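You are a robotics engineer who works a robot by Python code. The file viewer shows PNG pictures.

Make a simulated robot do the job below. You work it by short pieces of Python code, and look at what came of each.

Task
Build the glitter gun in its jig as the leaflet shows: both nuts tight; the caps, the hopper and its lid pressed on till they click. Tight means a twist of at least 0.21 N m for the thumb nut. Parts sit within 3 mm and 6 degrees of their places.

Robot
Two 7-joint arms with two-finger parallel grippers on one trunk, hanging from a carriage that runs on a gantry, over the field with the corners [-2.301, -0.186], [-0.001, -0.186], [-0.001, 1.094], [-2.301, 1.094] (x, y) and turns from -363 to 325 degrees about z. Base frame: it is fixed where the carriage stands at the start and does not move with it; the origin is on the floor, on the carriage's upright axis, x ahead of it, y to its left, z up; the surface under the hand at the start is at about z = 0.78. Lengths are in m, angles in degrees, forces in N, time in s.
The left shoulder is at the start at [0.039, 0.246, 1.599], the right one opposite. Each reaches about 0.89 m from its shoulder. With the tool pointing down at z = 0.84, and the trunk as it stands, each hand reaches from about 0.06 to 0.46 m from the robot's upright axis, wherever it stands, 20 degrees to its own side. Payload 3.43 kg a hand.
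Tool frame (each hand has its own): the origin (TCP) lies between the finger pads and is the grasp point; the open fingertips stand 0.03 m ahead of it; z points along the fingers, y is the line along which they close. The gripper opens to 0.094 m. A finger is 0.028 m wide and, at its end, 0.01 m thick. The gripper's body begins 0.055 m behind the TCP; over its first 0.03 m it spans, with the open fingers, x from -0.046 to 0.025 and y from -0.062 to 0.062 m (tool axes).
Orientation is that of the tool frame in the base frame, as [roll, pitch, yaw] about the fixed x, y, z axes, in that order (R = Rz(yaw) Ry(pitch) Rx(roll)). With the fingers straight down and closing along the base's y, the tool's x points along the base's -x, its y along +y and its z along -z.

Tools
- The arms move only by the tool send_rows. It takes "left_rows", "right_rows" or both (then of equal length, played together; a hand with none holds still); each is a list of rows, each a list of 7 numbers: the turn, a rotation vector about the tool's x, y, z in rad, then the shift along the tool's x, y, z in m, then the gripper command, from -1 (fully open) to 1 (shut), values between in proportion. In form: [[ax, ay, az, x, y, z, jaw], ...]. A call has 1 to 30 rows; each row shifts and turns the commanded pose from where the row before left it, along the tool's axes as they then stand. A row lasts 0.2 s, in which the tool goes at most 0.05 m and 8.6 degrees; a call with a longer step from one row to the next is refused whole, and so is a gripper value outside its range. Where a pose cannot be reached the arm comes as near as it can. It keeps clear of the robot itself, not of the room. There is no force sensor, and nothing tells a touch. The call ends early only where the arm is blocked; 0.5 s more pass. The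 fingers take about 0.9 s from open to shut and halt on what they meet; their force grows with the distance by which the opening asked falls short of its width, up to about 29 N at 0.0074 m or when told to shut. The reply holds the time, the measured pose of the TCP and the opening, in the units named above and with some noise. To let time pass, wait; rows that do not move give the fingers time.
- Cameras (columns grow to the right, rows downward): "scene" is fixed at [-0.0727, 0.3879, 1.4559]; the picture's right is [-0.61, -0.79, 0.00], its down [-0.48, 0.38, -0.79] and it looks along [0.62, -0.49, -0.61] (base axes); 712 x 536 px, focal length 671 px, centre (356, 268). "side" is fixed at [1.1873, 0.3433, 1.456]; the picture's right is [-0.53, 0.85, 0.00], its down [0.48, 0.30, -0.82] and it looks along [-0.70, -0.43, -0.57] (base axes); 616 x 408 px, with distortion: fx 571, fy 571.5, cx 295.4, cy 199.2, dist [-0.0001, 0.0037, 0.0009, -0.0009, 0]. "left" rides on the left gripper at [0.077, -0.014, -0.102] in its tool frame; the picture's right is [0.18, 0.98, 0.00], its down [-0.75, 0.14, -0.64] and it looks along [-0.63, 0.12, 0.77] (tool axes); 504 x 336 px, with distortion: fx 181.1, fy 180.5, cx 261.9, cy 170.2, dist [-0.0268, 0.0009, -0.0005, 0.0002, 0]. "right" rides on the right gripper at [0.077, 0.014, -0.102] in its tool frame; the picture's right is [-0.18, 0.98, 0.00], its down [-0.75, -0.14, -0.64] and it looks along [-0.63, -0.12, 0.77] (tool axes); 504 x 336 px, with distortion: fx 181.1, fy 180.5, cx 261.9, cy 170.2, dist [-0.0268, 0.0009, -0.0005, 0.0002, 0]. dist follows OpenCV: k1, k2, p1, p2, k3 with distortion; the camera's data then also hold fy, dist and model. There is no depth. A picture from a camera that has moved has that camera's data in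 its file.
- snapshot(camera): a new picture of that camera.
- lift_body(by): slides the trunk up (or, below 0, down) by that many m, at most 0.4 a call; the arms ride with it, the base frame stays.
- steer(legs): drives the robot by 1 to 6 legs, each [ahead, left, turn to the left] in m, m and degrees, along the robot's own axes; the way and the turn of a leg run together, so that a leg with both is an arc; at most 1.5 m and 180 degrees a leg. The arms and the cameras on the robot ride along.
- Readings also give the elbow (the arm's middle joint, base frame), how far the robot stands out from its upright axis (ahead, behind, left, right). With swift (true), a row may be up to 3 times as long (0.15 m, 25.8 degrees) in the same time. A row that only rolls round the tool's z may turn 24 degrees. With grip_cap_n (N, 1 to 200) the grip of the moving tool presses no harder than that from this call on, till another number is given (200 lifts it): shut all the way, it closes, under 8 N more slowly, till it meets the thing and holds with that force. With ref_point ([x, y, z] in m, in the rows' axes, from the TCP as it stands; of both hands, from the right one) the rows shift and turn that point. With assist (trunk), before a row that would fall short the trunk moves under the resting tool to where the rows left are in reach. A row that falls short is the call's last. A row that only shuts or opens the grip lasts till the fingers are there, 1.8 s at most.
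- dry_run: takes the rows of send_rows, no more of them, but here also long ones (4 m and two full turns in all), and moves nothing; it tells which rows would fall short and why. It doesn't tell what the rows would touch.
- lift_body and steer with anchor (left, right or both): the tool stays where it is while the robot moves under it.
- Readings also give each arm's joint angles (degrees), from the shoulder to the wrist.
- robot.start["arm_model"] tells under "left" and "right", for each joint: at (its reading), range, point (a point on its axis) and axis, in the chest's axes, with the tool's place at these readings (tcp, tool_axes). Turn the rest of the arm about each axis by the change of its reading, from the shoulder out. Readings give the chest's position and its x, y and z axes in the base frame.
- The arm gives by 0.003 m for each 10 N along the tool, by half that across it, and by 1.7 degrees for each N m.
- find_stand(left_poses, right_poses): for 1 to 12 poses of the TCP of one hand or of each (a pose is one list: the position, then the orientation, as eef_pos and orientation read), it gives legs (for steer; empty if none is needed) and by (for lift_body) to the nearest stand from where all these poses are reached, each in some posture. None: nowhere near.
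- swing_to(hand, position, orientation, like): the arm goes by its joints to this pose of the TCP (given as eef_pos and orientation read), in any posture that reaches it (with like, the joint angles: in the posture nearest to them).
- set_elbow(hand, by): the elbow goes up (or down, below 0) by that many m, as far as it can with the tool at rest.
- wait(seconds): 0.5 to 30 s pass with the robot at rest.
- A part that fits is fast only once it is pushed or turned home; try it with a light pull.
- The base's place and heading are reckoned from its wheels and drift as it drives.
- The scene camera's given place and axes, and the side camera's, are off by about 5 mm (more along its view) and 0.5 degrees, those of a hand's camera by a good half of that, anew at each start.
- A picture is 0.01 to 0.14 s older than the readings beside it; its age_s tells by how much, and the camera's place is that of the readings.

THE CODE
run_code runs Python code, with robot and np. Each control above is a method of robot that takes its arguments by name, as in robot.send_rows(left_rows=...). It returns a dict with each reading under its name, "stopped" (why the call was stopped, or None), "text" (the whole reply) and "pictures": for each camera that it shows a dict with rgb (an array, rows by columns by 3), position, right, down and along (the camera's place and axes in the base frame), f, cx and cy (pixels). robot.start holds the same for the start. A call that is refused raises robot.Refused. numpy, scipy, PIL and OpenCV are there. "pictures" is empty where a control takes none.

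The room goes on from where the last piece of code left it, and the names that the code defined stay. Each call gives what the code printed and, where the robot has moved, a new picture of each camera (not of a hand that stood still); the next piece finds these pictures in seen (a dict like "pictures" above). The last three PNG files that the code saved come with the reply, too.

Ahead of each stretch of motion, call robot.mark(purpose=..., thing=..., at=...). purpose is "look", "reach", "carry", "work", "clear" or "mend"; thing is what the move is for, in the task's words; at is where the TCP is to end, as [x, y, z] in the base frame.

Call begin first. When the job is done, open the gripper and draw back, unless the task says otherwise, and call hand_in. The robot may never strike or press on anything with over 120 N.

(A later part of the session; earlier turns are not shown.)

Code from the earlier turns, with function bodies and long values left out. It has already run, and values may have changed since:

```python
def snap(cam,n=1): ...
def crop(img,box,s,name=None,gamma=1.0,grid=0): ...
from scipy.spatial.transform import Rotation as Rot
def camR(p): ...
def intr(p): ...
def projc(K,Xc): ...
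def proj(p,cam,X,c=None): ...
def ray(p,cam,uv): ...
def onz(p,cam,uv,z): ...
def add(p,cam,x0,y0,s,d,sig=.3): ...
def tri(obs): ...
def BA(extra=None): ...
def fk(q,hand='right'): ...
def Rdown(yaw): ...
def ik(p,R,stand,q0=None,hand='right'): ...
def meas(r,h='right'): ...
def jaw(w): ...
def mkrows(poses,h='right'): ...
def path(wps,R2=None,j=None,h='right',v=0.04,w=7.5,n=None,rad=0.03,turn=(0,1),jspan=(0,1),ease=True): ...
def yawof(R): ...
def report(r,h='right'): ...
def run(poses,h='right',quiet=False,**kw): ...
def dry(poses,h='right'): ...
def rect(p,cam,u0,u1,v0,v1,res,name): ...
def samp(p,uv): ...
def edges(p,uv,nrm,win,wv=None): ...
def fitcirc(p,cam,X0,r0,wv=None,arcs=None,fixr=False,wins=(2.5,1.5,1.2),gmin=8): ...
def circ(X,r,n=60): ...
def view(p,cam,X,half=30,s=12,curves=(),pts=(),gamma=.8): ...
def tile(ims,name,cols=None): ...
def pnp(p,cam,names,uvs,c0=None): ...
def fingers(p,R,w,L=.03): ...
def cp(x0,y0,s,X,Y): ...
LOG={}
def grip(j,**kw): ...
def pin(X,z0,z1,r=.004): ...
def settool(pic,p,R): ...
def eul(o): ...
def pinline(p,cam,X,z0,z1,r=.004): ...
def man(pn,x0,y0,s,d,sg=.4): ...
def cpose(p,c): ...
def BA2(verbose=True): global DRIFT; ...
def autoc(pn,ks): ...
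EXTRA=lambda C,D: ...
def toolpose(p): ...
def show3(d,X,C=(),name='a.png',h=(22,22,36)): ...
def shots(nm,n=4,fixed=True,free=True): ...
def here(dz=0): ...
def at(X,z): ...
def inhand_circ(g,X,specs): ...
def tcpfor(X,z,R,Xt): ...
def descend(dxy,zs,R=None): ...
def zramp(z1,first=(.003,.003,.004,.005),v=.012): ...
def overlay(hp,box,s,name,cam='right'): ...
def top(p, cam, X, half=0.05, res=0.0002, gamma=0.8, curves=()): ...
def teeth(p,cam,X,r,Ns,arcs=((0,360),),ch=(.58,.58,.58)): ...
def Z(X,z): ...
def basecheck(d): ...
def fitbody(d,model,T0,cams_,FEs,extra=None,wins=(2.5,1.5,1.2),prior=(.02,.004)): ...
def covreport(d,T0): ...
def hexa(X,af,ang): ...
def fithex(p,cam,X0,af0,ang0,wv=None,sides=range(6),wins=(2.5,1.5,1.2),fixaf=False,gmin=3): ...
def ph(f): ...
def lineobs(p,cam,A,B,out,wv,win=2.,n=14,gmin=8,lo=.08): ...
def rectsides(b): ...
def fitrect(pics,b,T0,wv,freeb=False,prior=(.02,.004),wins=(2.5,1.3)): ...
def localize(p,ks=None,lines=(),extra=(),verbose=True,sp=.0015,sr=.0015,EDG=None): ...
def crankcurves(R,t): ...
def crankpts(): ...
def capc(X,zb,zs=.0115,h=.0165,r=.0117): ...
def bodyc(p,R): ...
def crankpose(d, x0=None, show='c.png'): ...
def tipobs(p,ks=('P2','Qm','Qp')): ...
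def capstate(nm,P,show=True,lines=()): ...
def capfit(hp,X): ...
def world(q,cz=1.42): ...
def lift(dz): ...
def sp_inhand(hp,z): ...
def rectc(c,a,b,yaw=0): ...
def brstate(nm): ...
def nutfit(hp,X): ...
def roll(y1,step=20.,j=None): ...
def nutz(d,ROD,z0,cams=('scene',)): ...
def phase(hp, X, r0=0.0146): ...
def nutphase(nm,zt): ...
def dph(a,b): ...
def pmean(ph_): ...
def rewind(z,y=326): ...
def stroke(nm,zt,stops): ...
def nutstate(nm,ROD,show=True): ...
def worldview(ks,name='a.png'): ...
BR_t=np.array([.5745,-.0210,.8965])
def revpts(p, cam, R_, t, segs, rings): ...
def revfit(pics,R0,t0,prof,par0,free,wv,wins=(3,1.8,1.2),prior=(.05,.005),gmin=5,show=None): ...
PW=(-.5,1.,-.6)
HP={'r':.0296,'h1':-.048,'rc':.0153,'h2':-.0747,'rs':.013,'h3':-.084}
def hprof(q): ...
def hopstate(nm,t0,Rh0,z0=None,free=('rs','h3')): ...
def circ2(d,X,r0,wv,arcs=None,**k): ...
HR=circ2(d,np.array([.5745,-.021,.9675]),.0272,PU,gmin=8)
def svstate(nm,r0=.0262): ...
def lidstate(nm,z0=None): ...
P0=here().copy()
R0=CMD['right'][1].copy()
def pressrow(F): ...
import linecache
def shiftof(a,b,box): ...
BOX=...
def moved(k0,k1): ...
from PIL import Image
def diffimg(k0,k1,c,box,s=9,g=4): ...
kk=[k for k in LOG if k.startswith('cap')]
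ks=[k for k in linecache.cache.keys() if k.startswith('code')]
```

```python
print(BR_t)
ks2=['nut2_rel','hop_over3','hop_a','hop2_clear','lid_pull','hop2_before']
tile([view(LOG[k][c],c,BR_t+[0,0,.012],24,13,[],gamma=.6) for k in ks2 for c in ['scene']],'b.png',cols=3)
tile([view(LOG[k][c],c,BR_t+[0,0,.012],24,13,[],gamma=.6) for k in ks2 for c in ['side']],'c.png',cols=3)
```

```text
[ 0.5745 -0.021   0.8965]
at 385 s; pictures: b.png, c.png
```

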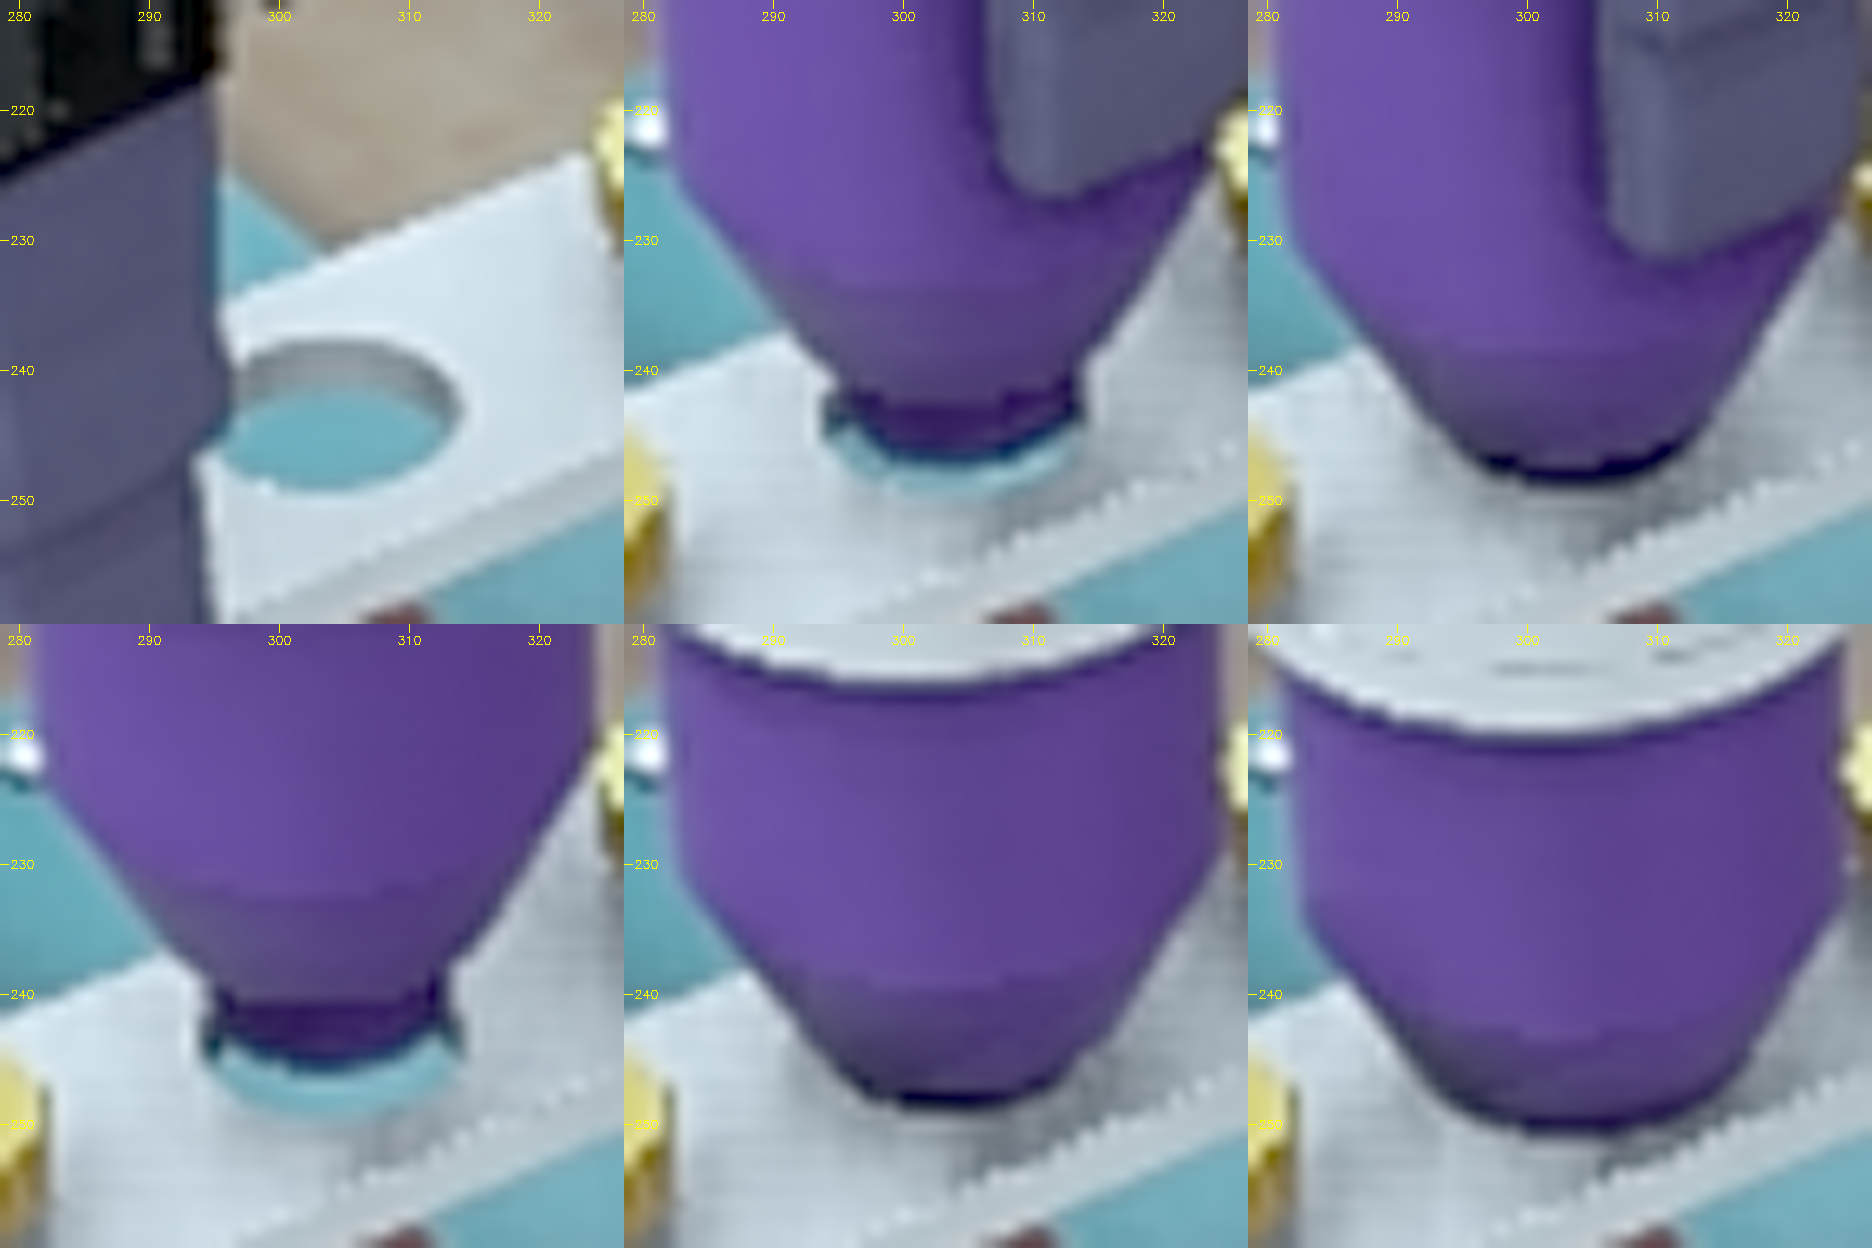

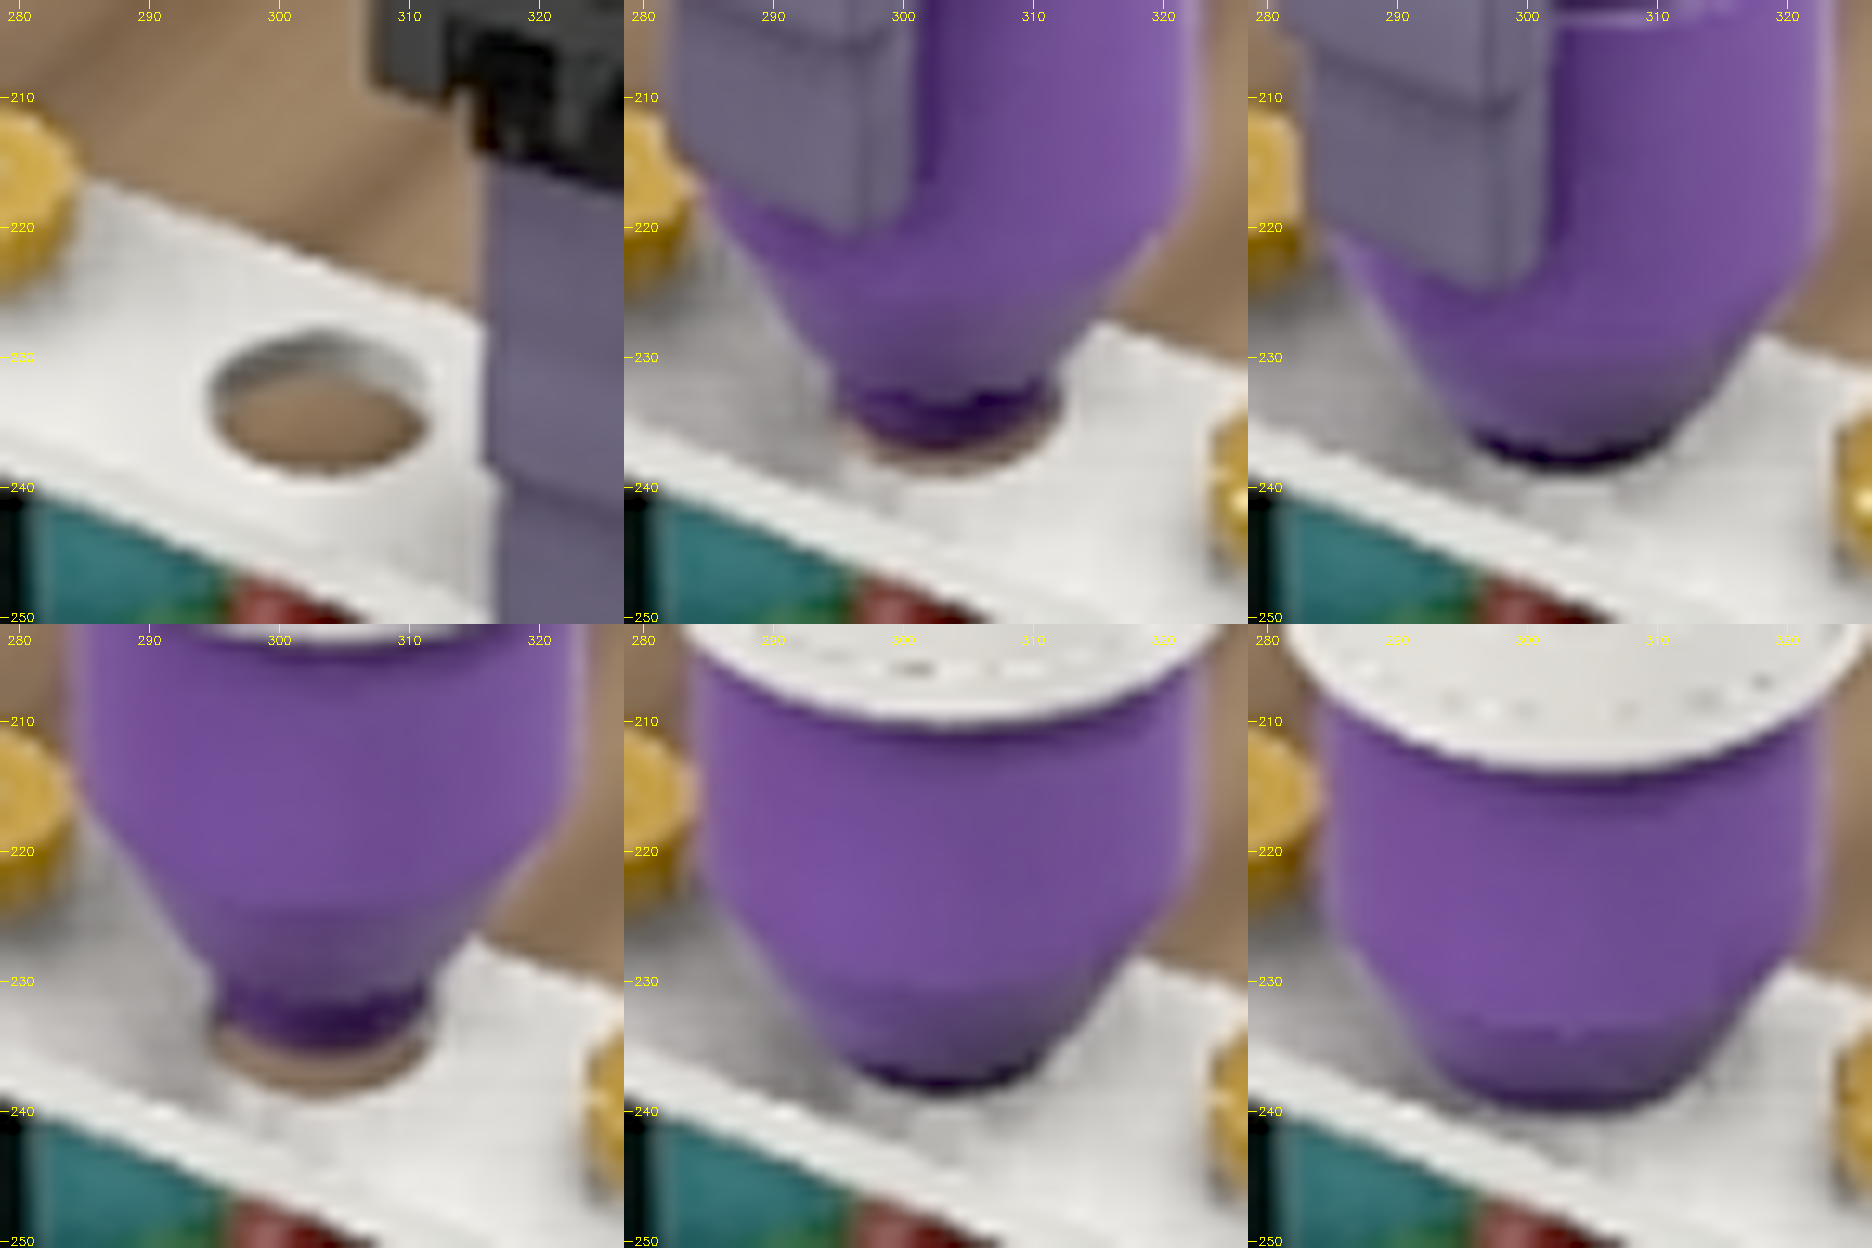

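```python
def up(k0,k1,boxes):
    out={}
    for n,(c,b) in boxes.items():
        s=shiftof(LOG[k0][c]['rgbf'],LOG[k1][c]['rgbf'],b); out[n]=(round(float(s[0]),2),round(float(-s[1]),2))
    print(k0,'->',k1,'cmd dz %.1f'%((LOG[k1]['cmd'][0][2]-LOG[k0]['cmd'][0][2])*1e3),out)
def ppm(c,X): return float((proj(LOG['hop2_a'][c],c,np.array(X))[0]-proj(LOG['hop2_a'][c],c,np.array(X)+[0,0,.001])[0])[1])
for z in [.93,.98,1.02,1.06,1.1]: print(z,ppm('scene',[.574,-.021,z]),ppm('side',[.574,-.021,z]))
tile([crop(LOG[k][c]['rgbf'],(245,90,365,260),4,None,.7,10) for k in ['hop_a','hop2_a'] for c in ['scene','side']],'b.png',cols=4)
HB={'hs':('scene',(282,150,325,182)),'hd':('side',(280,145,325,175))}
for k in ['hop_over3','hop_b','hop_c','hop_pull']: up('hop_a',k,HB)
LB={'hs':('scene',(280,115,320,150)),'hd':('side',(280,112,328,148)),'ls':('scene',BOX['scene']['lid']),'ld':('side',BOX['side']['lid'])}
for k in ['lid_a','lid_b0','lid_c','lid_e','lid_pull','hop2_b','hop2_before','hop2_pull']: up('hop2_a',k,LB)
```

```text
0.93 0.6040777059805578 0.5212172548387173
0.98 0.6466981240947121 0.5563377772553224
1.02 0.6841282346280195 0.5870541463487768
1.06 0.7249045572113175 0.6203866206541591
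1.1 0.7694381744045984 0.656642894017466
hop_a -> hop_over3 cmd dz 6.8 {'hs': (0.79, 5.61), 'hd': (-0.73, 5.15)}
hop_a -> hop_b cmd dz -11.0 {'hs': (0.41, -5.43), 'hd': (0.24, -4.33)}
hop_a -> hop_c cmd dz -14.9 {'hs': (0.32, -5.25), 'hd': (-0.03, -4.68)}
hop_a -> hop_pull cmd dz -1.8 {'hs': (0.67, -1.43), 'hd': (-0.13, -0.6)}
hop2_a -> lid_a cmd dz 2.0 {'hs': (-0.68, 1.87), 'hd': (0.41, 1.26), 'ls': (-0.56, 1.34), 'ld': (0.47, 1.07)}
hop2_a -> lid_b0 cmd dz -2.5 {'hs': (-0.87, -0.01), 'hd': (0.18, -0.42), 'ls': (-0.62, -0.02), 'ld': (0.23, -0.38)}
hop2_a -> lid_c cmd dz -9.5 {'hs': (-1.89, -0.16), 'hd': (-0.44, -1.92), 'ls': (-1.29, -0.23), 'ld': (-0.18, -1.46)}
hop2_a -> lid_e cmd dz -1.5 {'hs': (-0.43, -0.6), 'hd': (-0.16, -1.06), 'ls': (-0.47, -0.6), 'ld': (0.05, -0.93)}
hop2_a -> lid_pull cmd dz 4.6 {'hs': (-0.12, 4.05), 'hd': (-0.35, 3.17), 'ls': (-0.15, 3.23), 'ld': (-0.14, 2.69)}
hop2_a -> hop2_b cmd dz -7.8 {'hs': (-0.57, -0.68), 'hd': (-0.12, -1.22), 'ls': (-0.32, -0.76), 'ld': (0.13, -0.96)}
hop2_a -> hop2_before cmd dz -2.1 {'hs': (-0.09, -0.63), 'hd': (-0.35, -0.97), 'ls': (-0.19, -0.73), 'ld': (-0.05, -0.87)}
hop2_a -> hop2_pull cmd dz 0.0 {'hs': (0.25, 0.12), 'hd': (-0.59, 0.06), 'ls': (0.06, 0.17), 'ld': (-0.27, 0.03)}
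at 385 s; pictures: b.png
```

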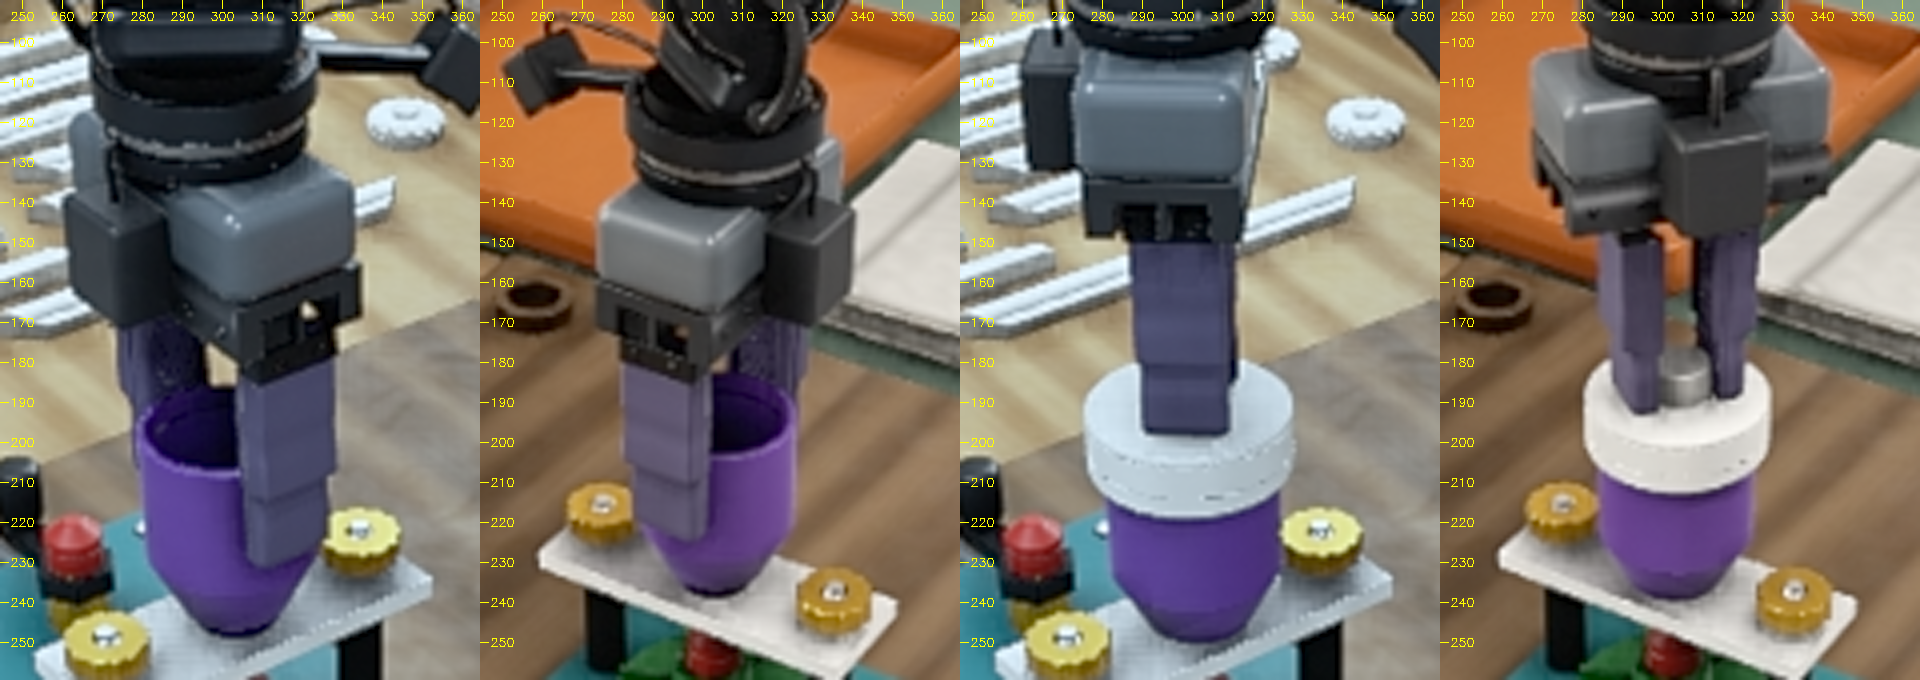

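```python
P1=P0+[.0002,.0005,0]
ps=[(here(),R0,1.0)]*2+[(at(P1,z),R0,1.0) for z in [1.016,1.022,1.030,1.037,1.040]]
dry(ps)
```

```text
every row is in reach
at 385 s; pictures: scene, side
```

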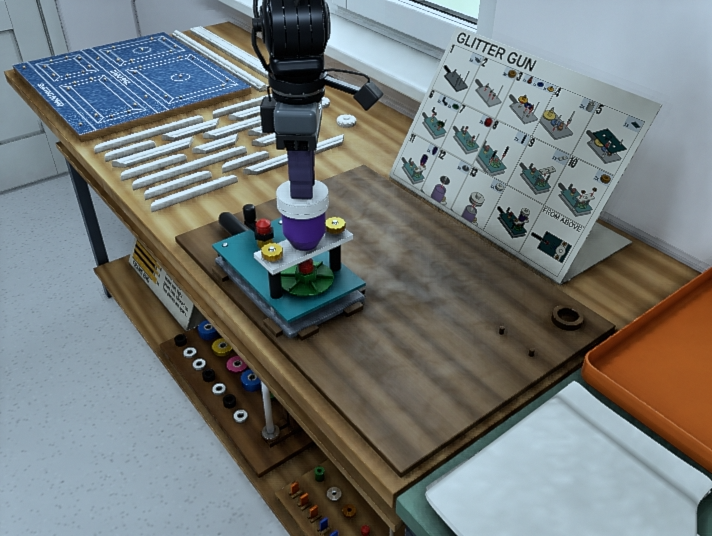

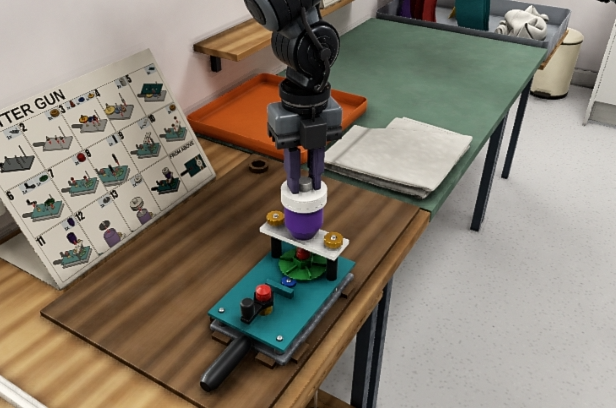

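```python
robot.mark(purpose='work',thing='hopper (light pull check)',at=list(at(here(),1.0165)))
r=run([(at(P1,z),R0,1.0) for z in [1.015,1.0165]],grip_cap_n=2)
d=shots('hop2_pull2',8); up('hop2_a','hop2_pull2',LB)
s=[-shiftof(LOG['hop2_a'][c]['rgbf'],d[c]['rgbf'],BOX[c]['lid'])[1]/k for c,k in [('scene',.647),('side',.556)]]
print('lid rose',np.round(s,2),'of 3.0 mm')
if np.mean(s)>2.3:
    robot.mark(purpose='mend',thing='hopper',at=list(at(P1,1.040)))
    r=run([(here(),R0,1.0)]*2+[(at(P1,z),R0,1.0) for z in [1.020,1.028,1.036,1.040]],grip_cap_n=200)
    d,W=lidstate('hop3_clear')
    rim=W-[0,0,.0146]
    Rh,th,par=revfit([(d[c],c) for c in ['scene','side']],np.eye(3),rim+[0,0,.002],lambda q:([((q['r'],-.014),(q['r'],q['h1']),12)]+hprof(q)[0][1:],hprof(q)[1][:1]),HP,[],PW,prior=(.05,.003),show='c.png')
    sp_=th+Rh[:,2]*HP['h3']; print('spout',sp_,'off',((BR_t-sp_)[:2]*1e3).round(2))
    tile([view(d[c],c,BR_t+[0,0,.014],22,19,[circ(BR_t,.0141),circ(sp_,HP['rs'])],gamma=.6) for c in ['scene','side']],'b.png')
```

```text
t 385.6 pos [ 0.5729 -0.0211  1.0172] err mm [-2.9  0.3  0.7] rot err [ 0.08 -0.06  0.4 ] yaw 50.4 w 0.0231 q [41.9, 51.8, -63.6, 81.0, -70.8, -24.7, 103.1] chest 1.5384 
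hop2_a -> hop2_pull2 cmd dz 3.0 {'hs': (0.47, 2.16), 'hd': (-0.57, 1.93), 'ls': (0.32, 1.87), 'ld': (-0.21, 1.73)}
lid rose [2.88 3.12] of 3.0 mm
t 387.1 pos [ 0.5721 -0.0223  1.0418] err mm [-3.7 -0.9  1.8] rot err [ 0.08 -0.06  0.4 ] yaw 50.4 w 0.0219 q [43.1, 53.3, -62.4, 84.4, -74.3, -24.5, 106.0] chest 1.5384 
loc [] edges [14, 10, 4, 20] res 0.21 nu deg [ 0.01  0.02 -0.03] mm [-1.48 -0.18 -0.46] tcp [ 0.5734 -0.0218  1.04  ] sd [0.38 0.37 0.58]
  in hand [-1.43 -0.08 30.86] 0.51
   scene [-1.12  0.3   0.  ] 0.68
   side [-0.8  -1.17  0.  ] 0.64
   fixed [ 0.5735 -0.0214  1.009 ] off [0.73 0.03]
hop3_clear top [ 0.574  -0.0208  1.0091] bottom 0.9881 off [ 0.29 -0.53] give -0.0
rev n [62, 61] res 0.79 t [ 0.5754 -0.0223  0.9954] tilt deg [2.22 1.14] sd [0.25 0.33] [0.29 0.21 0.13] {}
spout [ 0.5738 -0.019   0.9115] off [ 0.73 -2.  ]
at 387 s; pictures: scene, right, side, a.png, c.png, b.png
```

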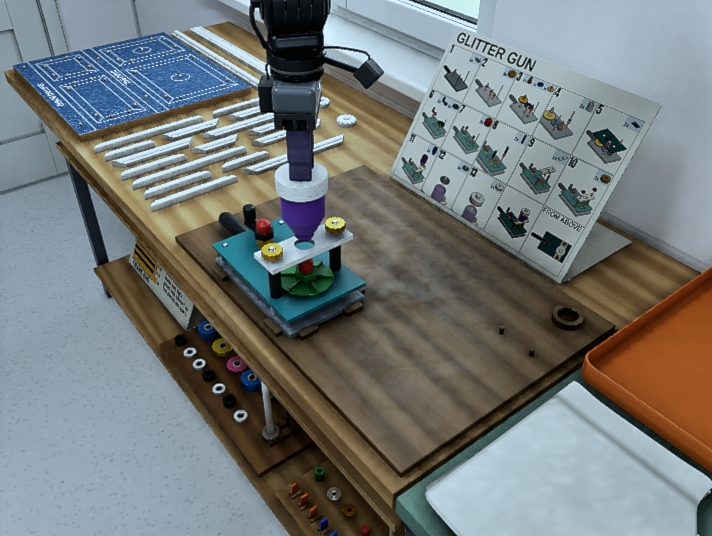

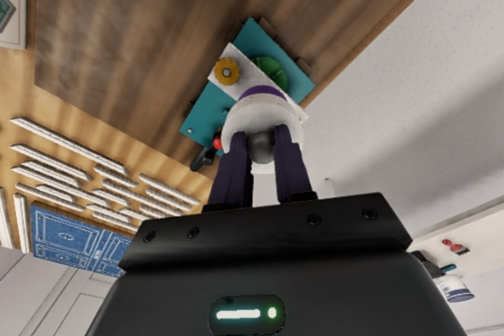

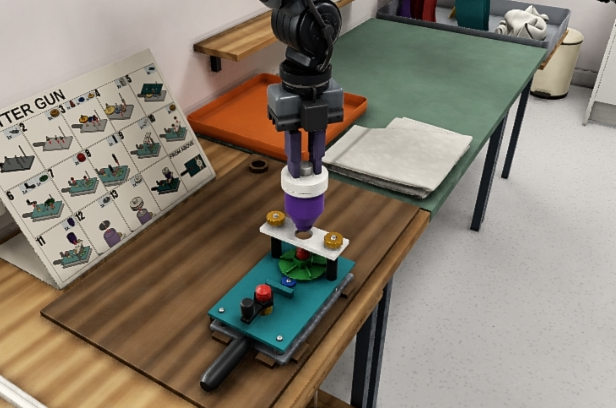

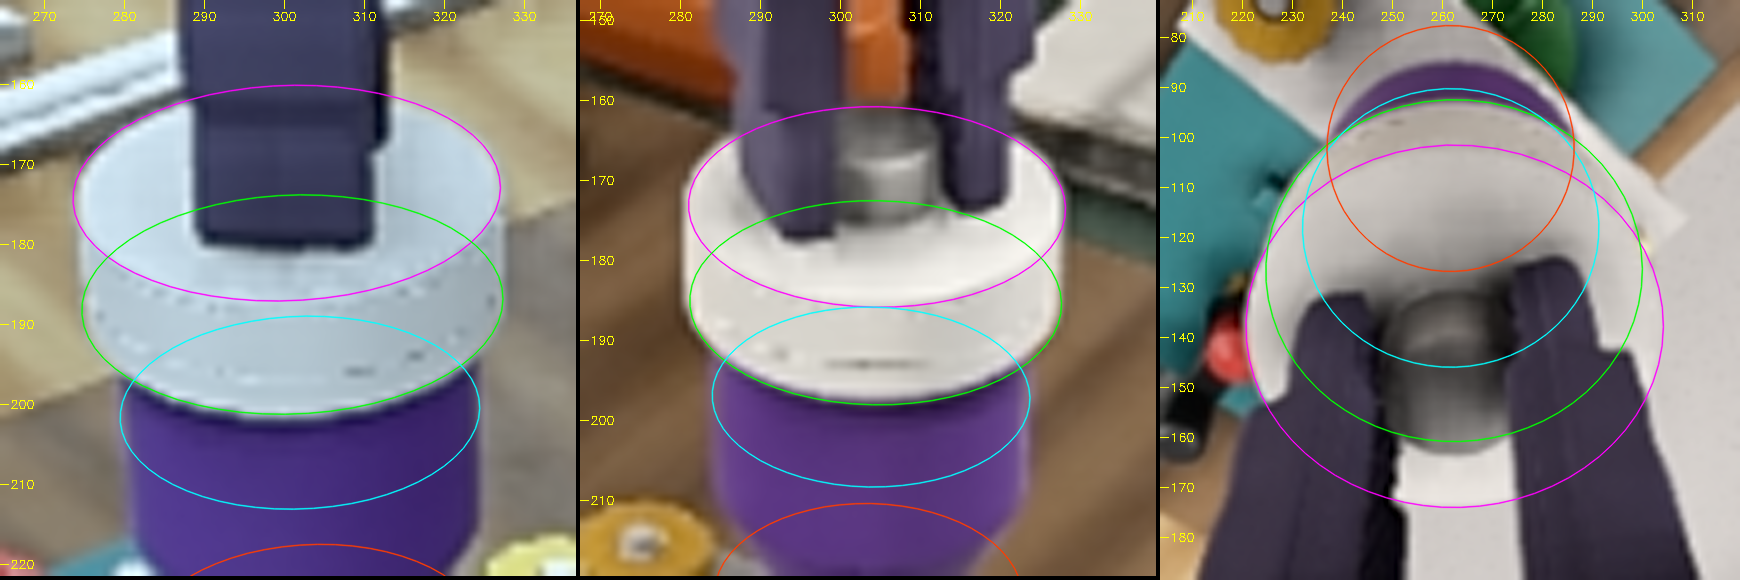

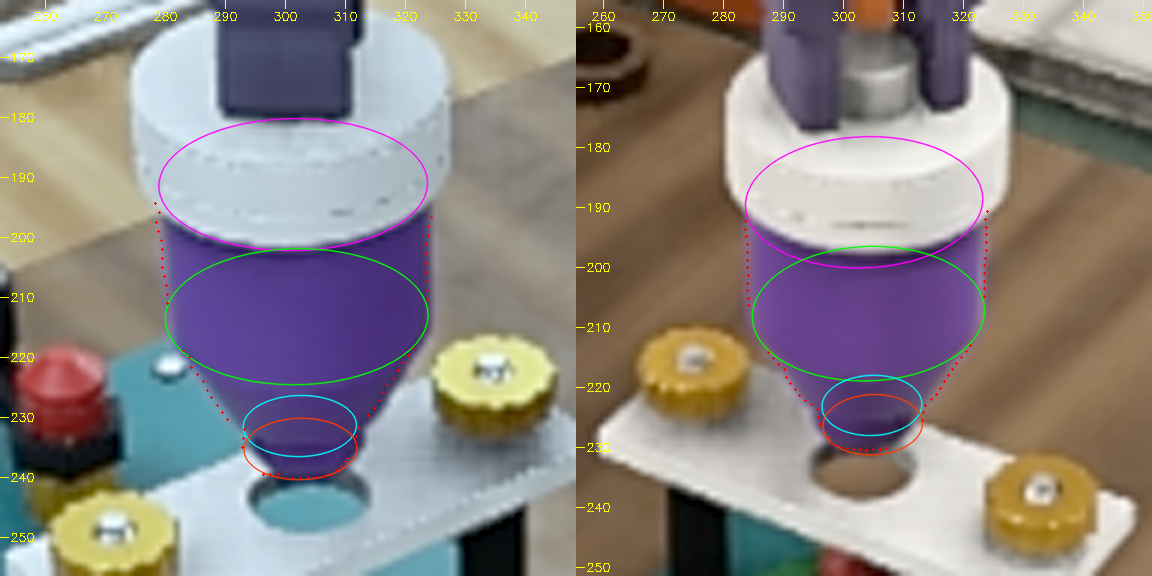

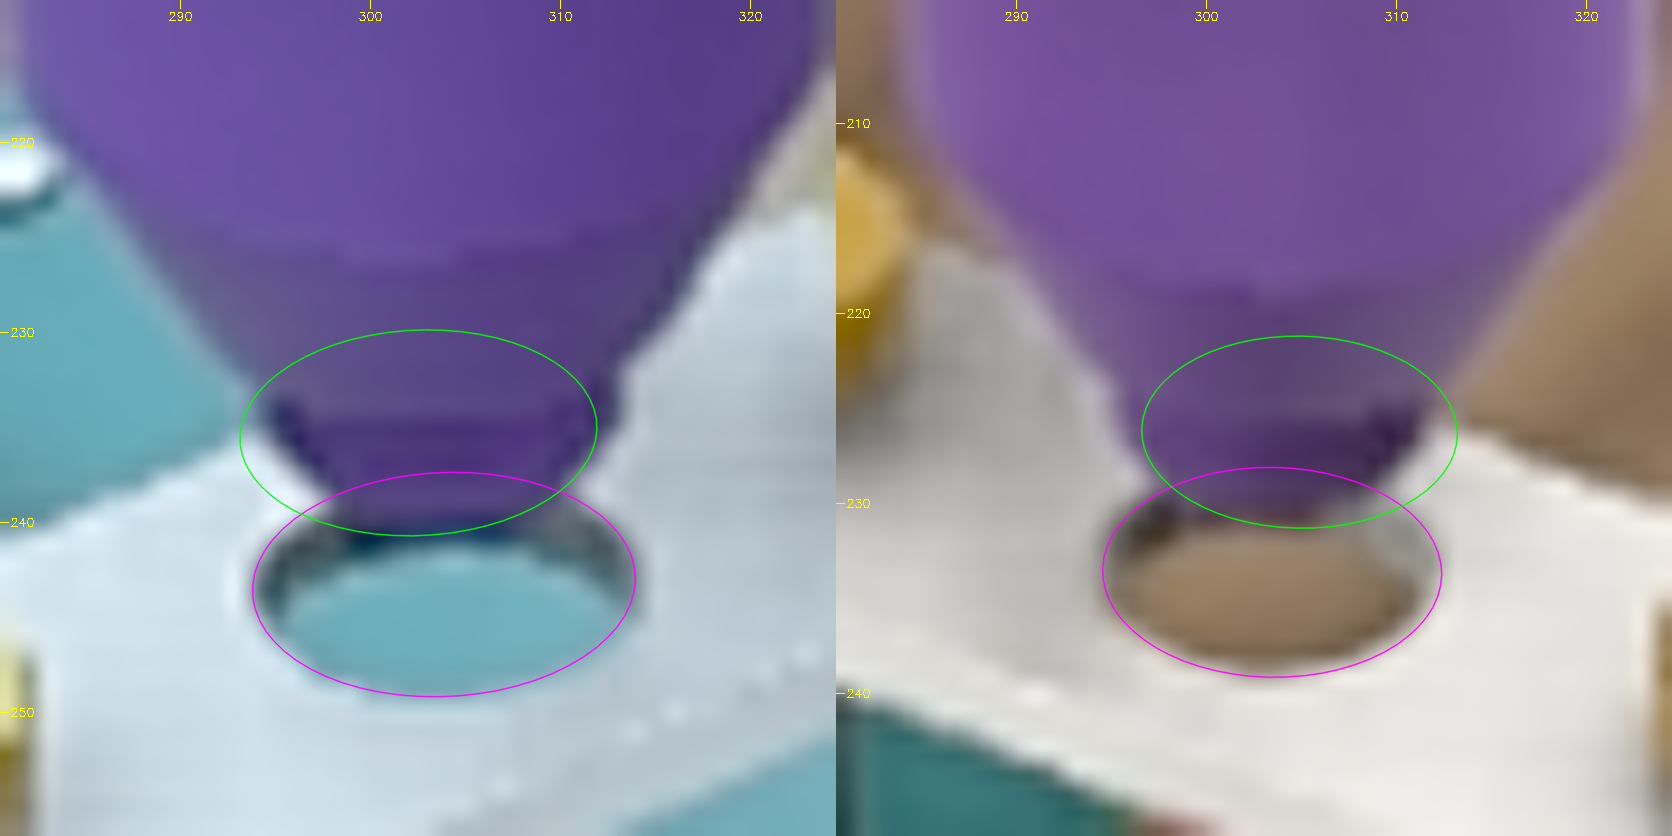

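```python
P2=P1+[.0002,-.0001,0]
def pressrow(F): return (np.array([P2[0]-.000055*max(F,0),P2[1]-.000012*max(F,0),1.0122-.0003*F]),Rot.from_euler('y',-.016*max(F,0),degrees=True).as_matrix()@R0,1.0)
robot.mark(purpose='work',thing='hopper',at=list(at(P2,1.0122)))
r=run([(at(P2,z),R0,1.0) for z in [1.036,1.030,1.025,1.021,1.017,1.0135]])
d=shots('hop3_a',8); up('hop2_a','hop3_a',LB)
def rise(k,ref='hop2_before'):
    s=[-shiftof(LOG[ref][c]['rgbf'],LOG[k][c]['rgbf'],BOX[c]['lid'])[1]/q for c,q in [('scene',.647),('side',.556)]]
    print(k,'lid above its seat (mm)',np.round(s,2),'mean %.2f'%np.mean(s)); return np.mean(s)
if rise('hop3_a')<2.2:
    r=run([pressrow(F) for F in [3,11,20,28,34,36,36,36]])
    d=shots('hop3_b',8); up('hop2_before','hop3_b',LB); rise('hop3_b')
    ks=['hop2_before','hop3_a','hop3_b']
    tile([view(LOG[k][c],c,HR+[0,0,-.03],52,6,[circ(Z(HR,.9812),.0346)]) for c in ['scene','side'] for k in ks],'b.png',cols=3)
```

```text
t 388.8 pos [ 0.5731 -0.0224  1.0151] err mm [-2.9 -0.9  1.6] rot err [0.14 0.01 0.4 ] yaw 50.4 w 0.0219 q [42.6, 51.6, -65.1, 80.3, -69.9, -24.2, 103.0] chest 1.5387 
hop2_a -> hop3_a cmd dz 0.0 {'hs': (-0.45, 0.34), 'hd': (0.01, 0.04), 'ls': (-0.39, 0.19), 'ld': (0.09, -0.03)}
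hop3_a lid above its seat (mm) [1.43 1.48] mean 1.46
t 390.4 pos [ 0.5732 -0.0208  1.0129] err mm [-0.8  1.1 11.5] rot err [-0.21  0.49  0.5 ] yaw 50.5 w 0.0219 q [42.5, 51.2, -65.1, 80.0, -69.8, -24.6, 102.9] chest 1.5401 
hop2_before -> hop3_b cmd dz -10.0 {'hs': (-0.95, -0.43), 'hd': (0.72, -0.26), 'ls': (-0.82, -0.03), 'ld': (0.21, -0.37)}
hop3_b lid above its seat (mm) [-0.04 -0.67] mean -0.36
at 390 s; pictures: scene, right, side, b.png
```

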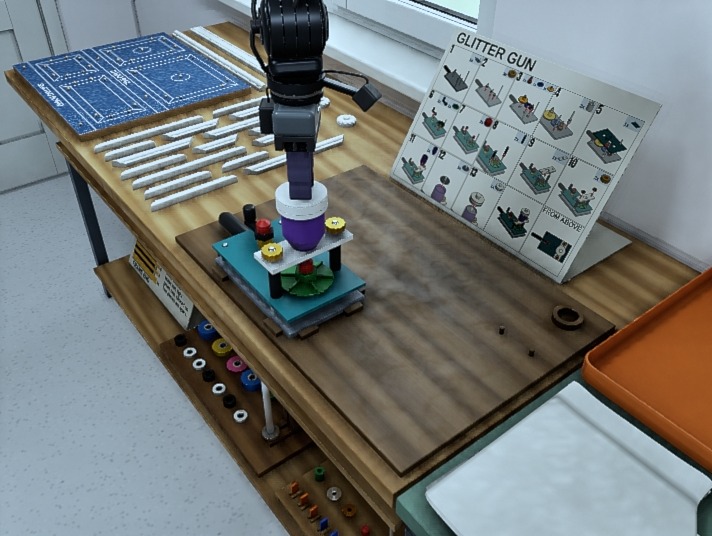

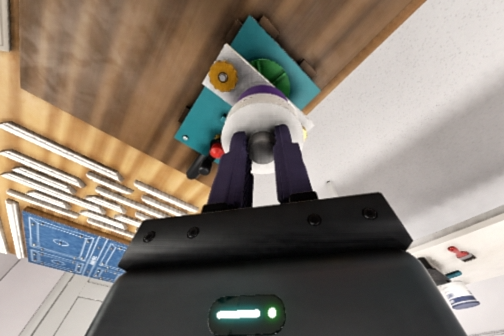

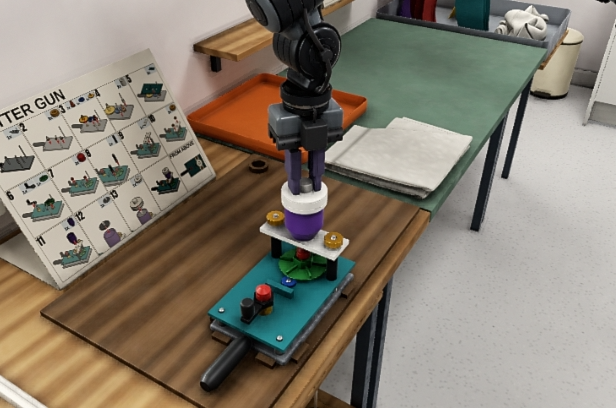

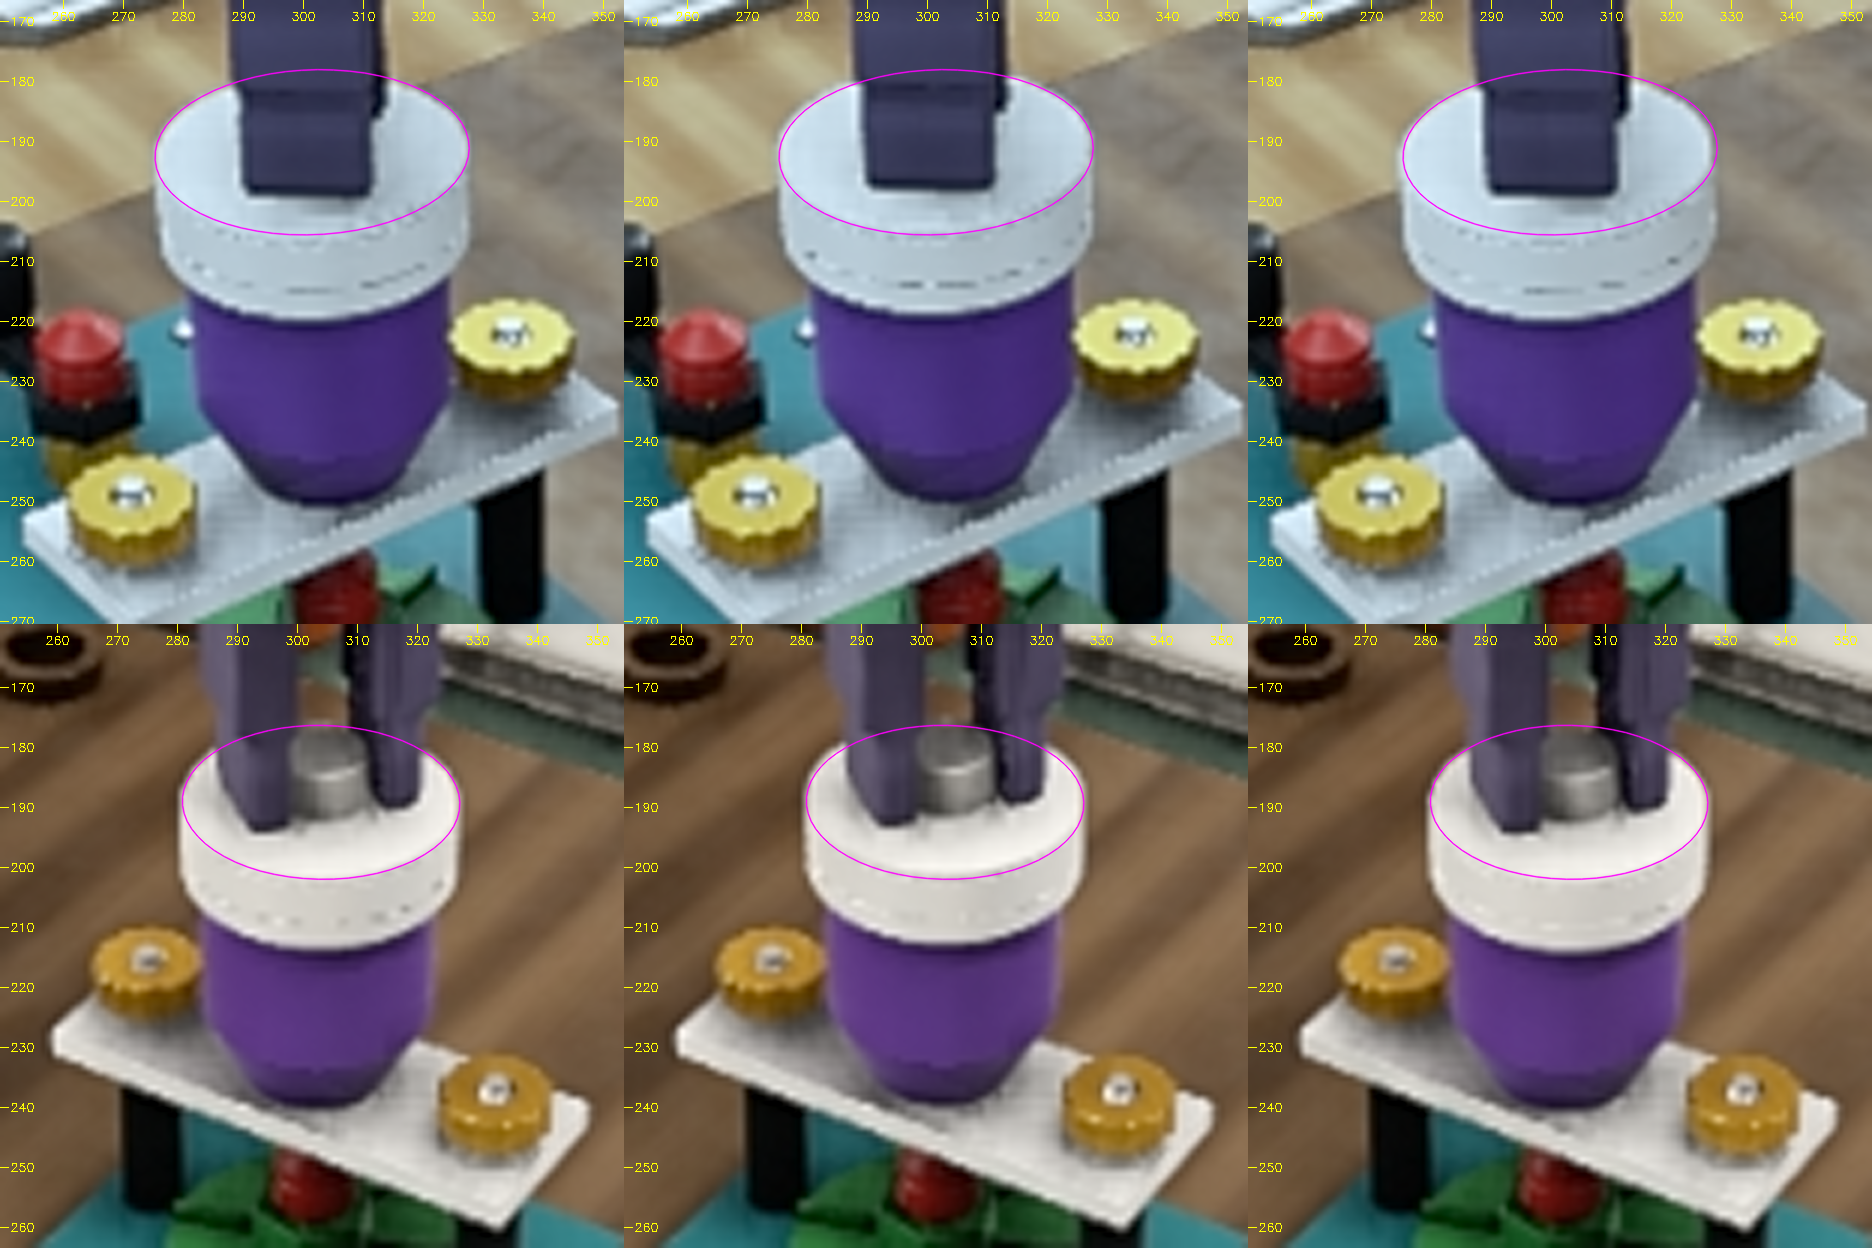

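```python
robot.mark(purpose='work',thing='hopper (light pull check)',at=list(at(P2,1.0129)))
r=run([pressrow(F) for F in [27,17,9,3,0,-1.3,-2.4]])
d=shots('hop3_pull',10); up('hop2_before','hop3_pull',LB); up('hop3_a','hop3_pull',LB); rise('hop3_pull')
rows=[]
for c,box in [('scene',(268,172,338,282)),('side',(269,165,339,275))]:
    rows.append(np.hstack([diffimg(k0,k1,c,box,s=6) for k0,k1 in [('hop2_before','hop3_a'),('hop2_before','hop3_b'),('hop2_before','hop3_pull'),('hop3_b','hop3_pull')]]))
Image.fromarray(np.vstack(rows)).save('b.png')
```

```text
t 392.7 pos [ 0.5744 -0.022   1.0143] err mm [-1.6 -0.5  1.4] rot err [-0.14 -0.01  0.5 ] yaw 50.5 w 0.0219 q [42.5, 51.4, -64.9, 80.0, -70.0, -24.4, 102.8] chest 1.5386 
hop2_before -> hop3_pull cmd dz 1.5 {'hs': (-0.76, 0.75), 'hd': (0.21, 0.46), 'ls': (-0.76, 0.91), 'ld': (-0.09, 0.27)}
hop3_a -> hop3_pull cmd dz -0.6 {'hs': (-0.37, -0.25), 'hd': (-0.16, -0.56), 'ls': (-0.56, -0.02), 'ld': (-0.24, -0.56)}
hop3_pull lid above its seat (mm) [1.41 0.49] mean 0.95
at 393 s; pictures: scene, side, b.png
```

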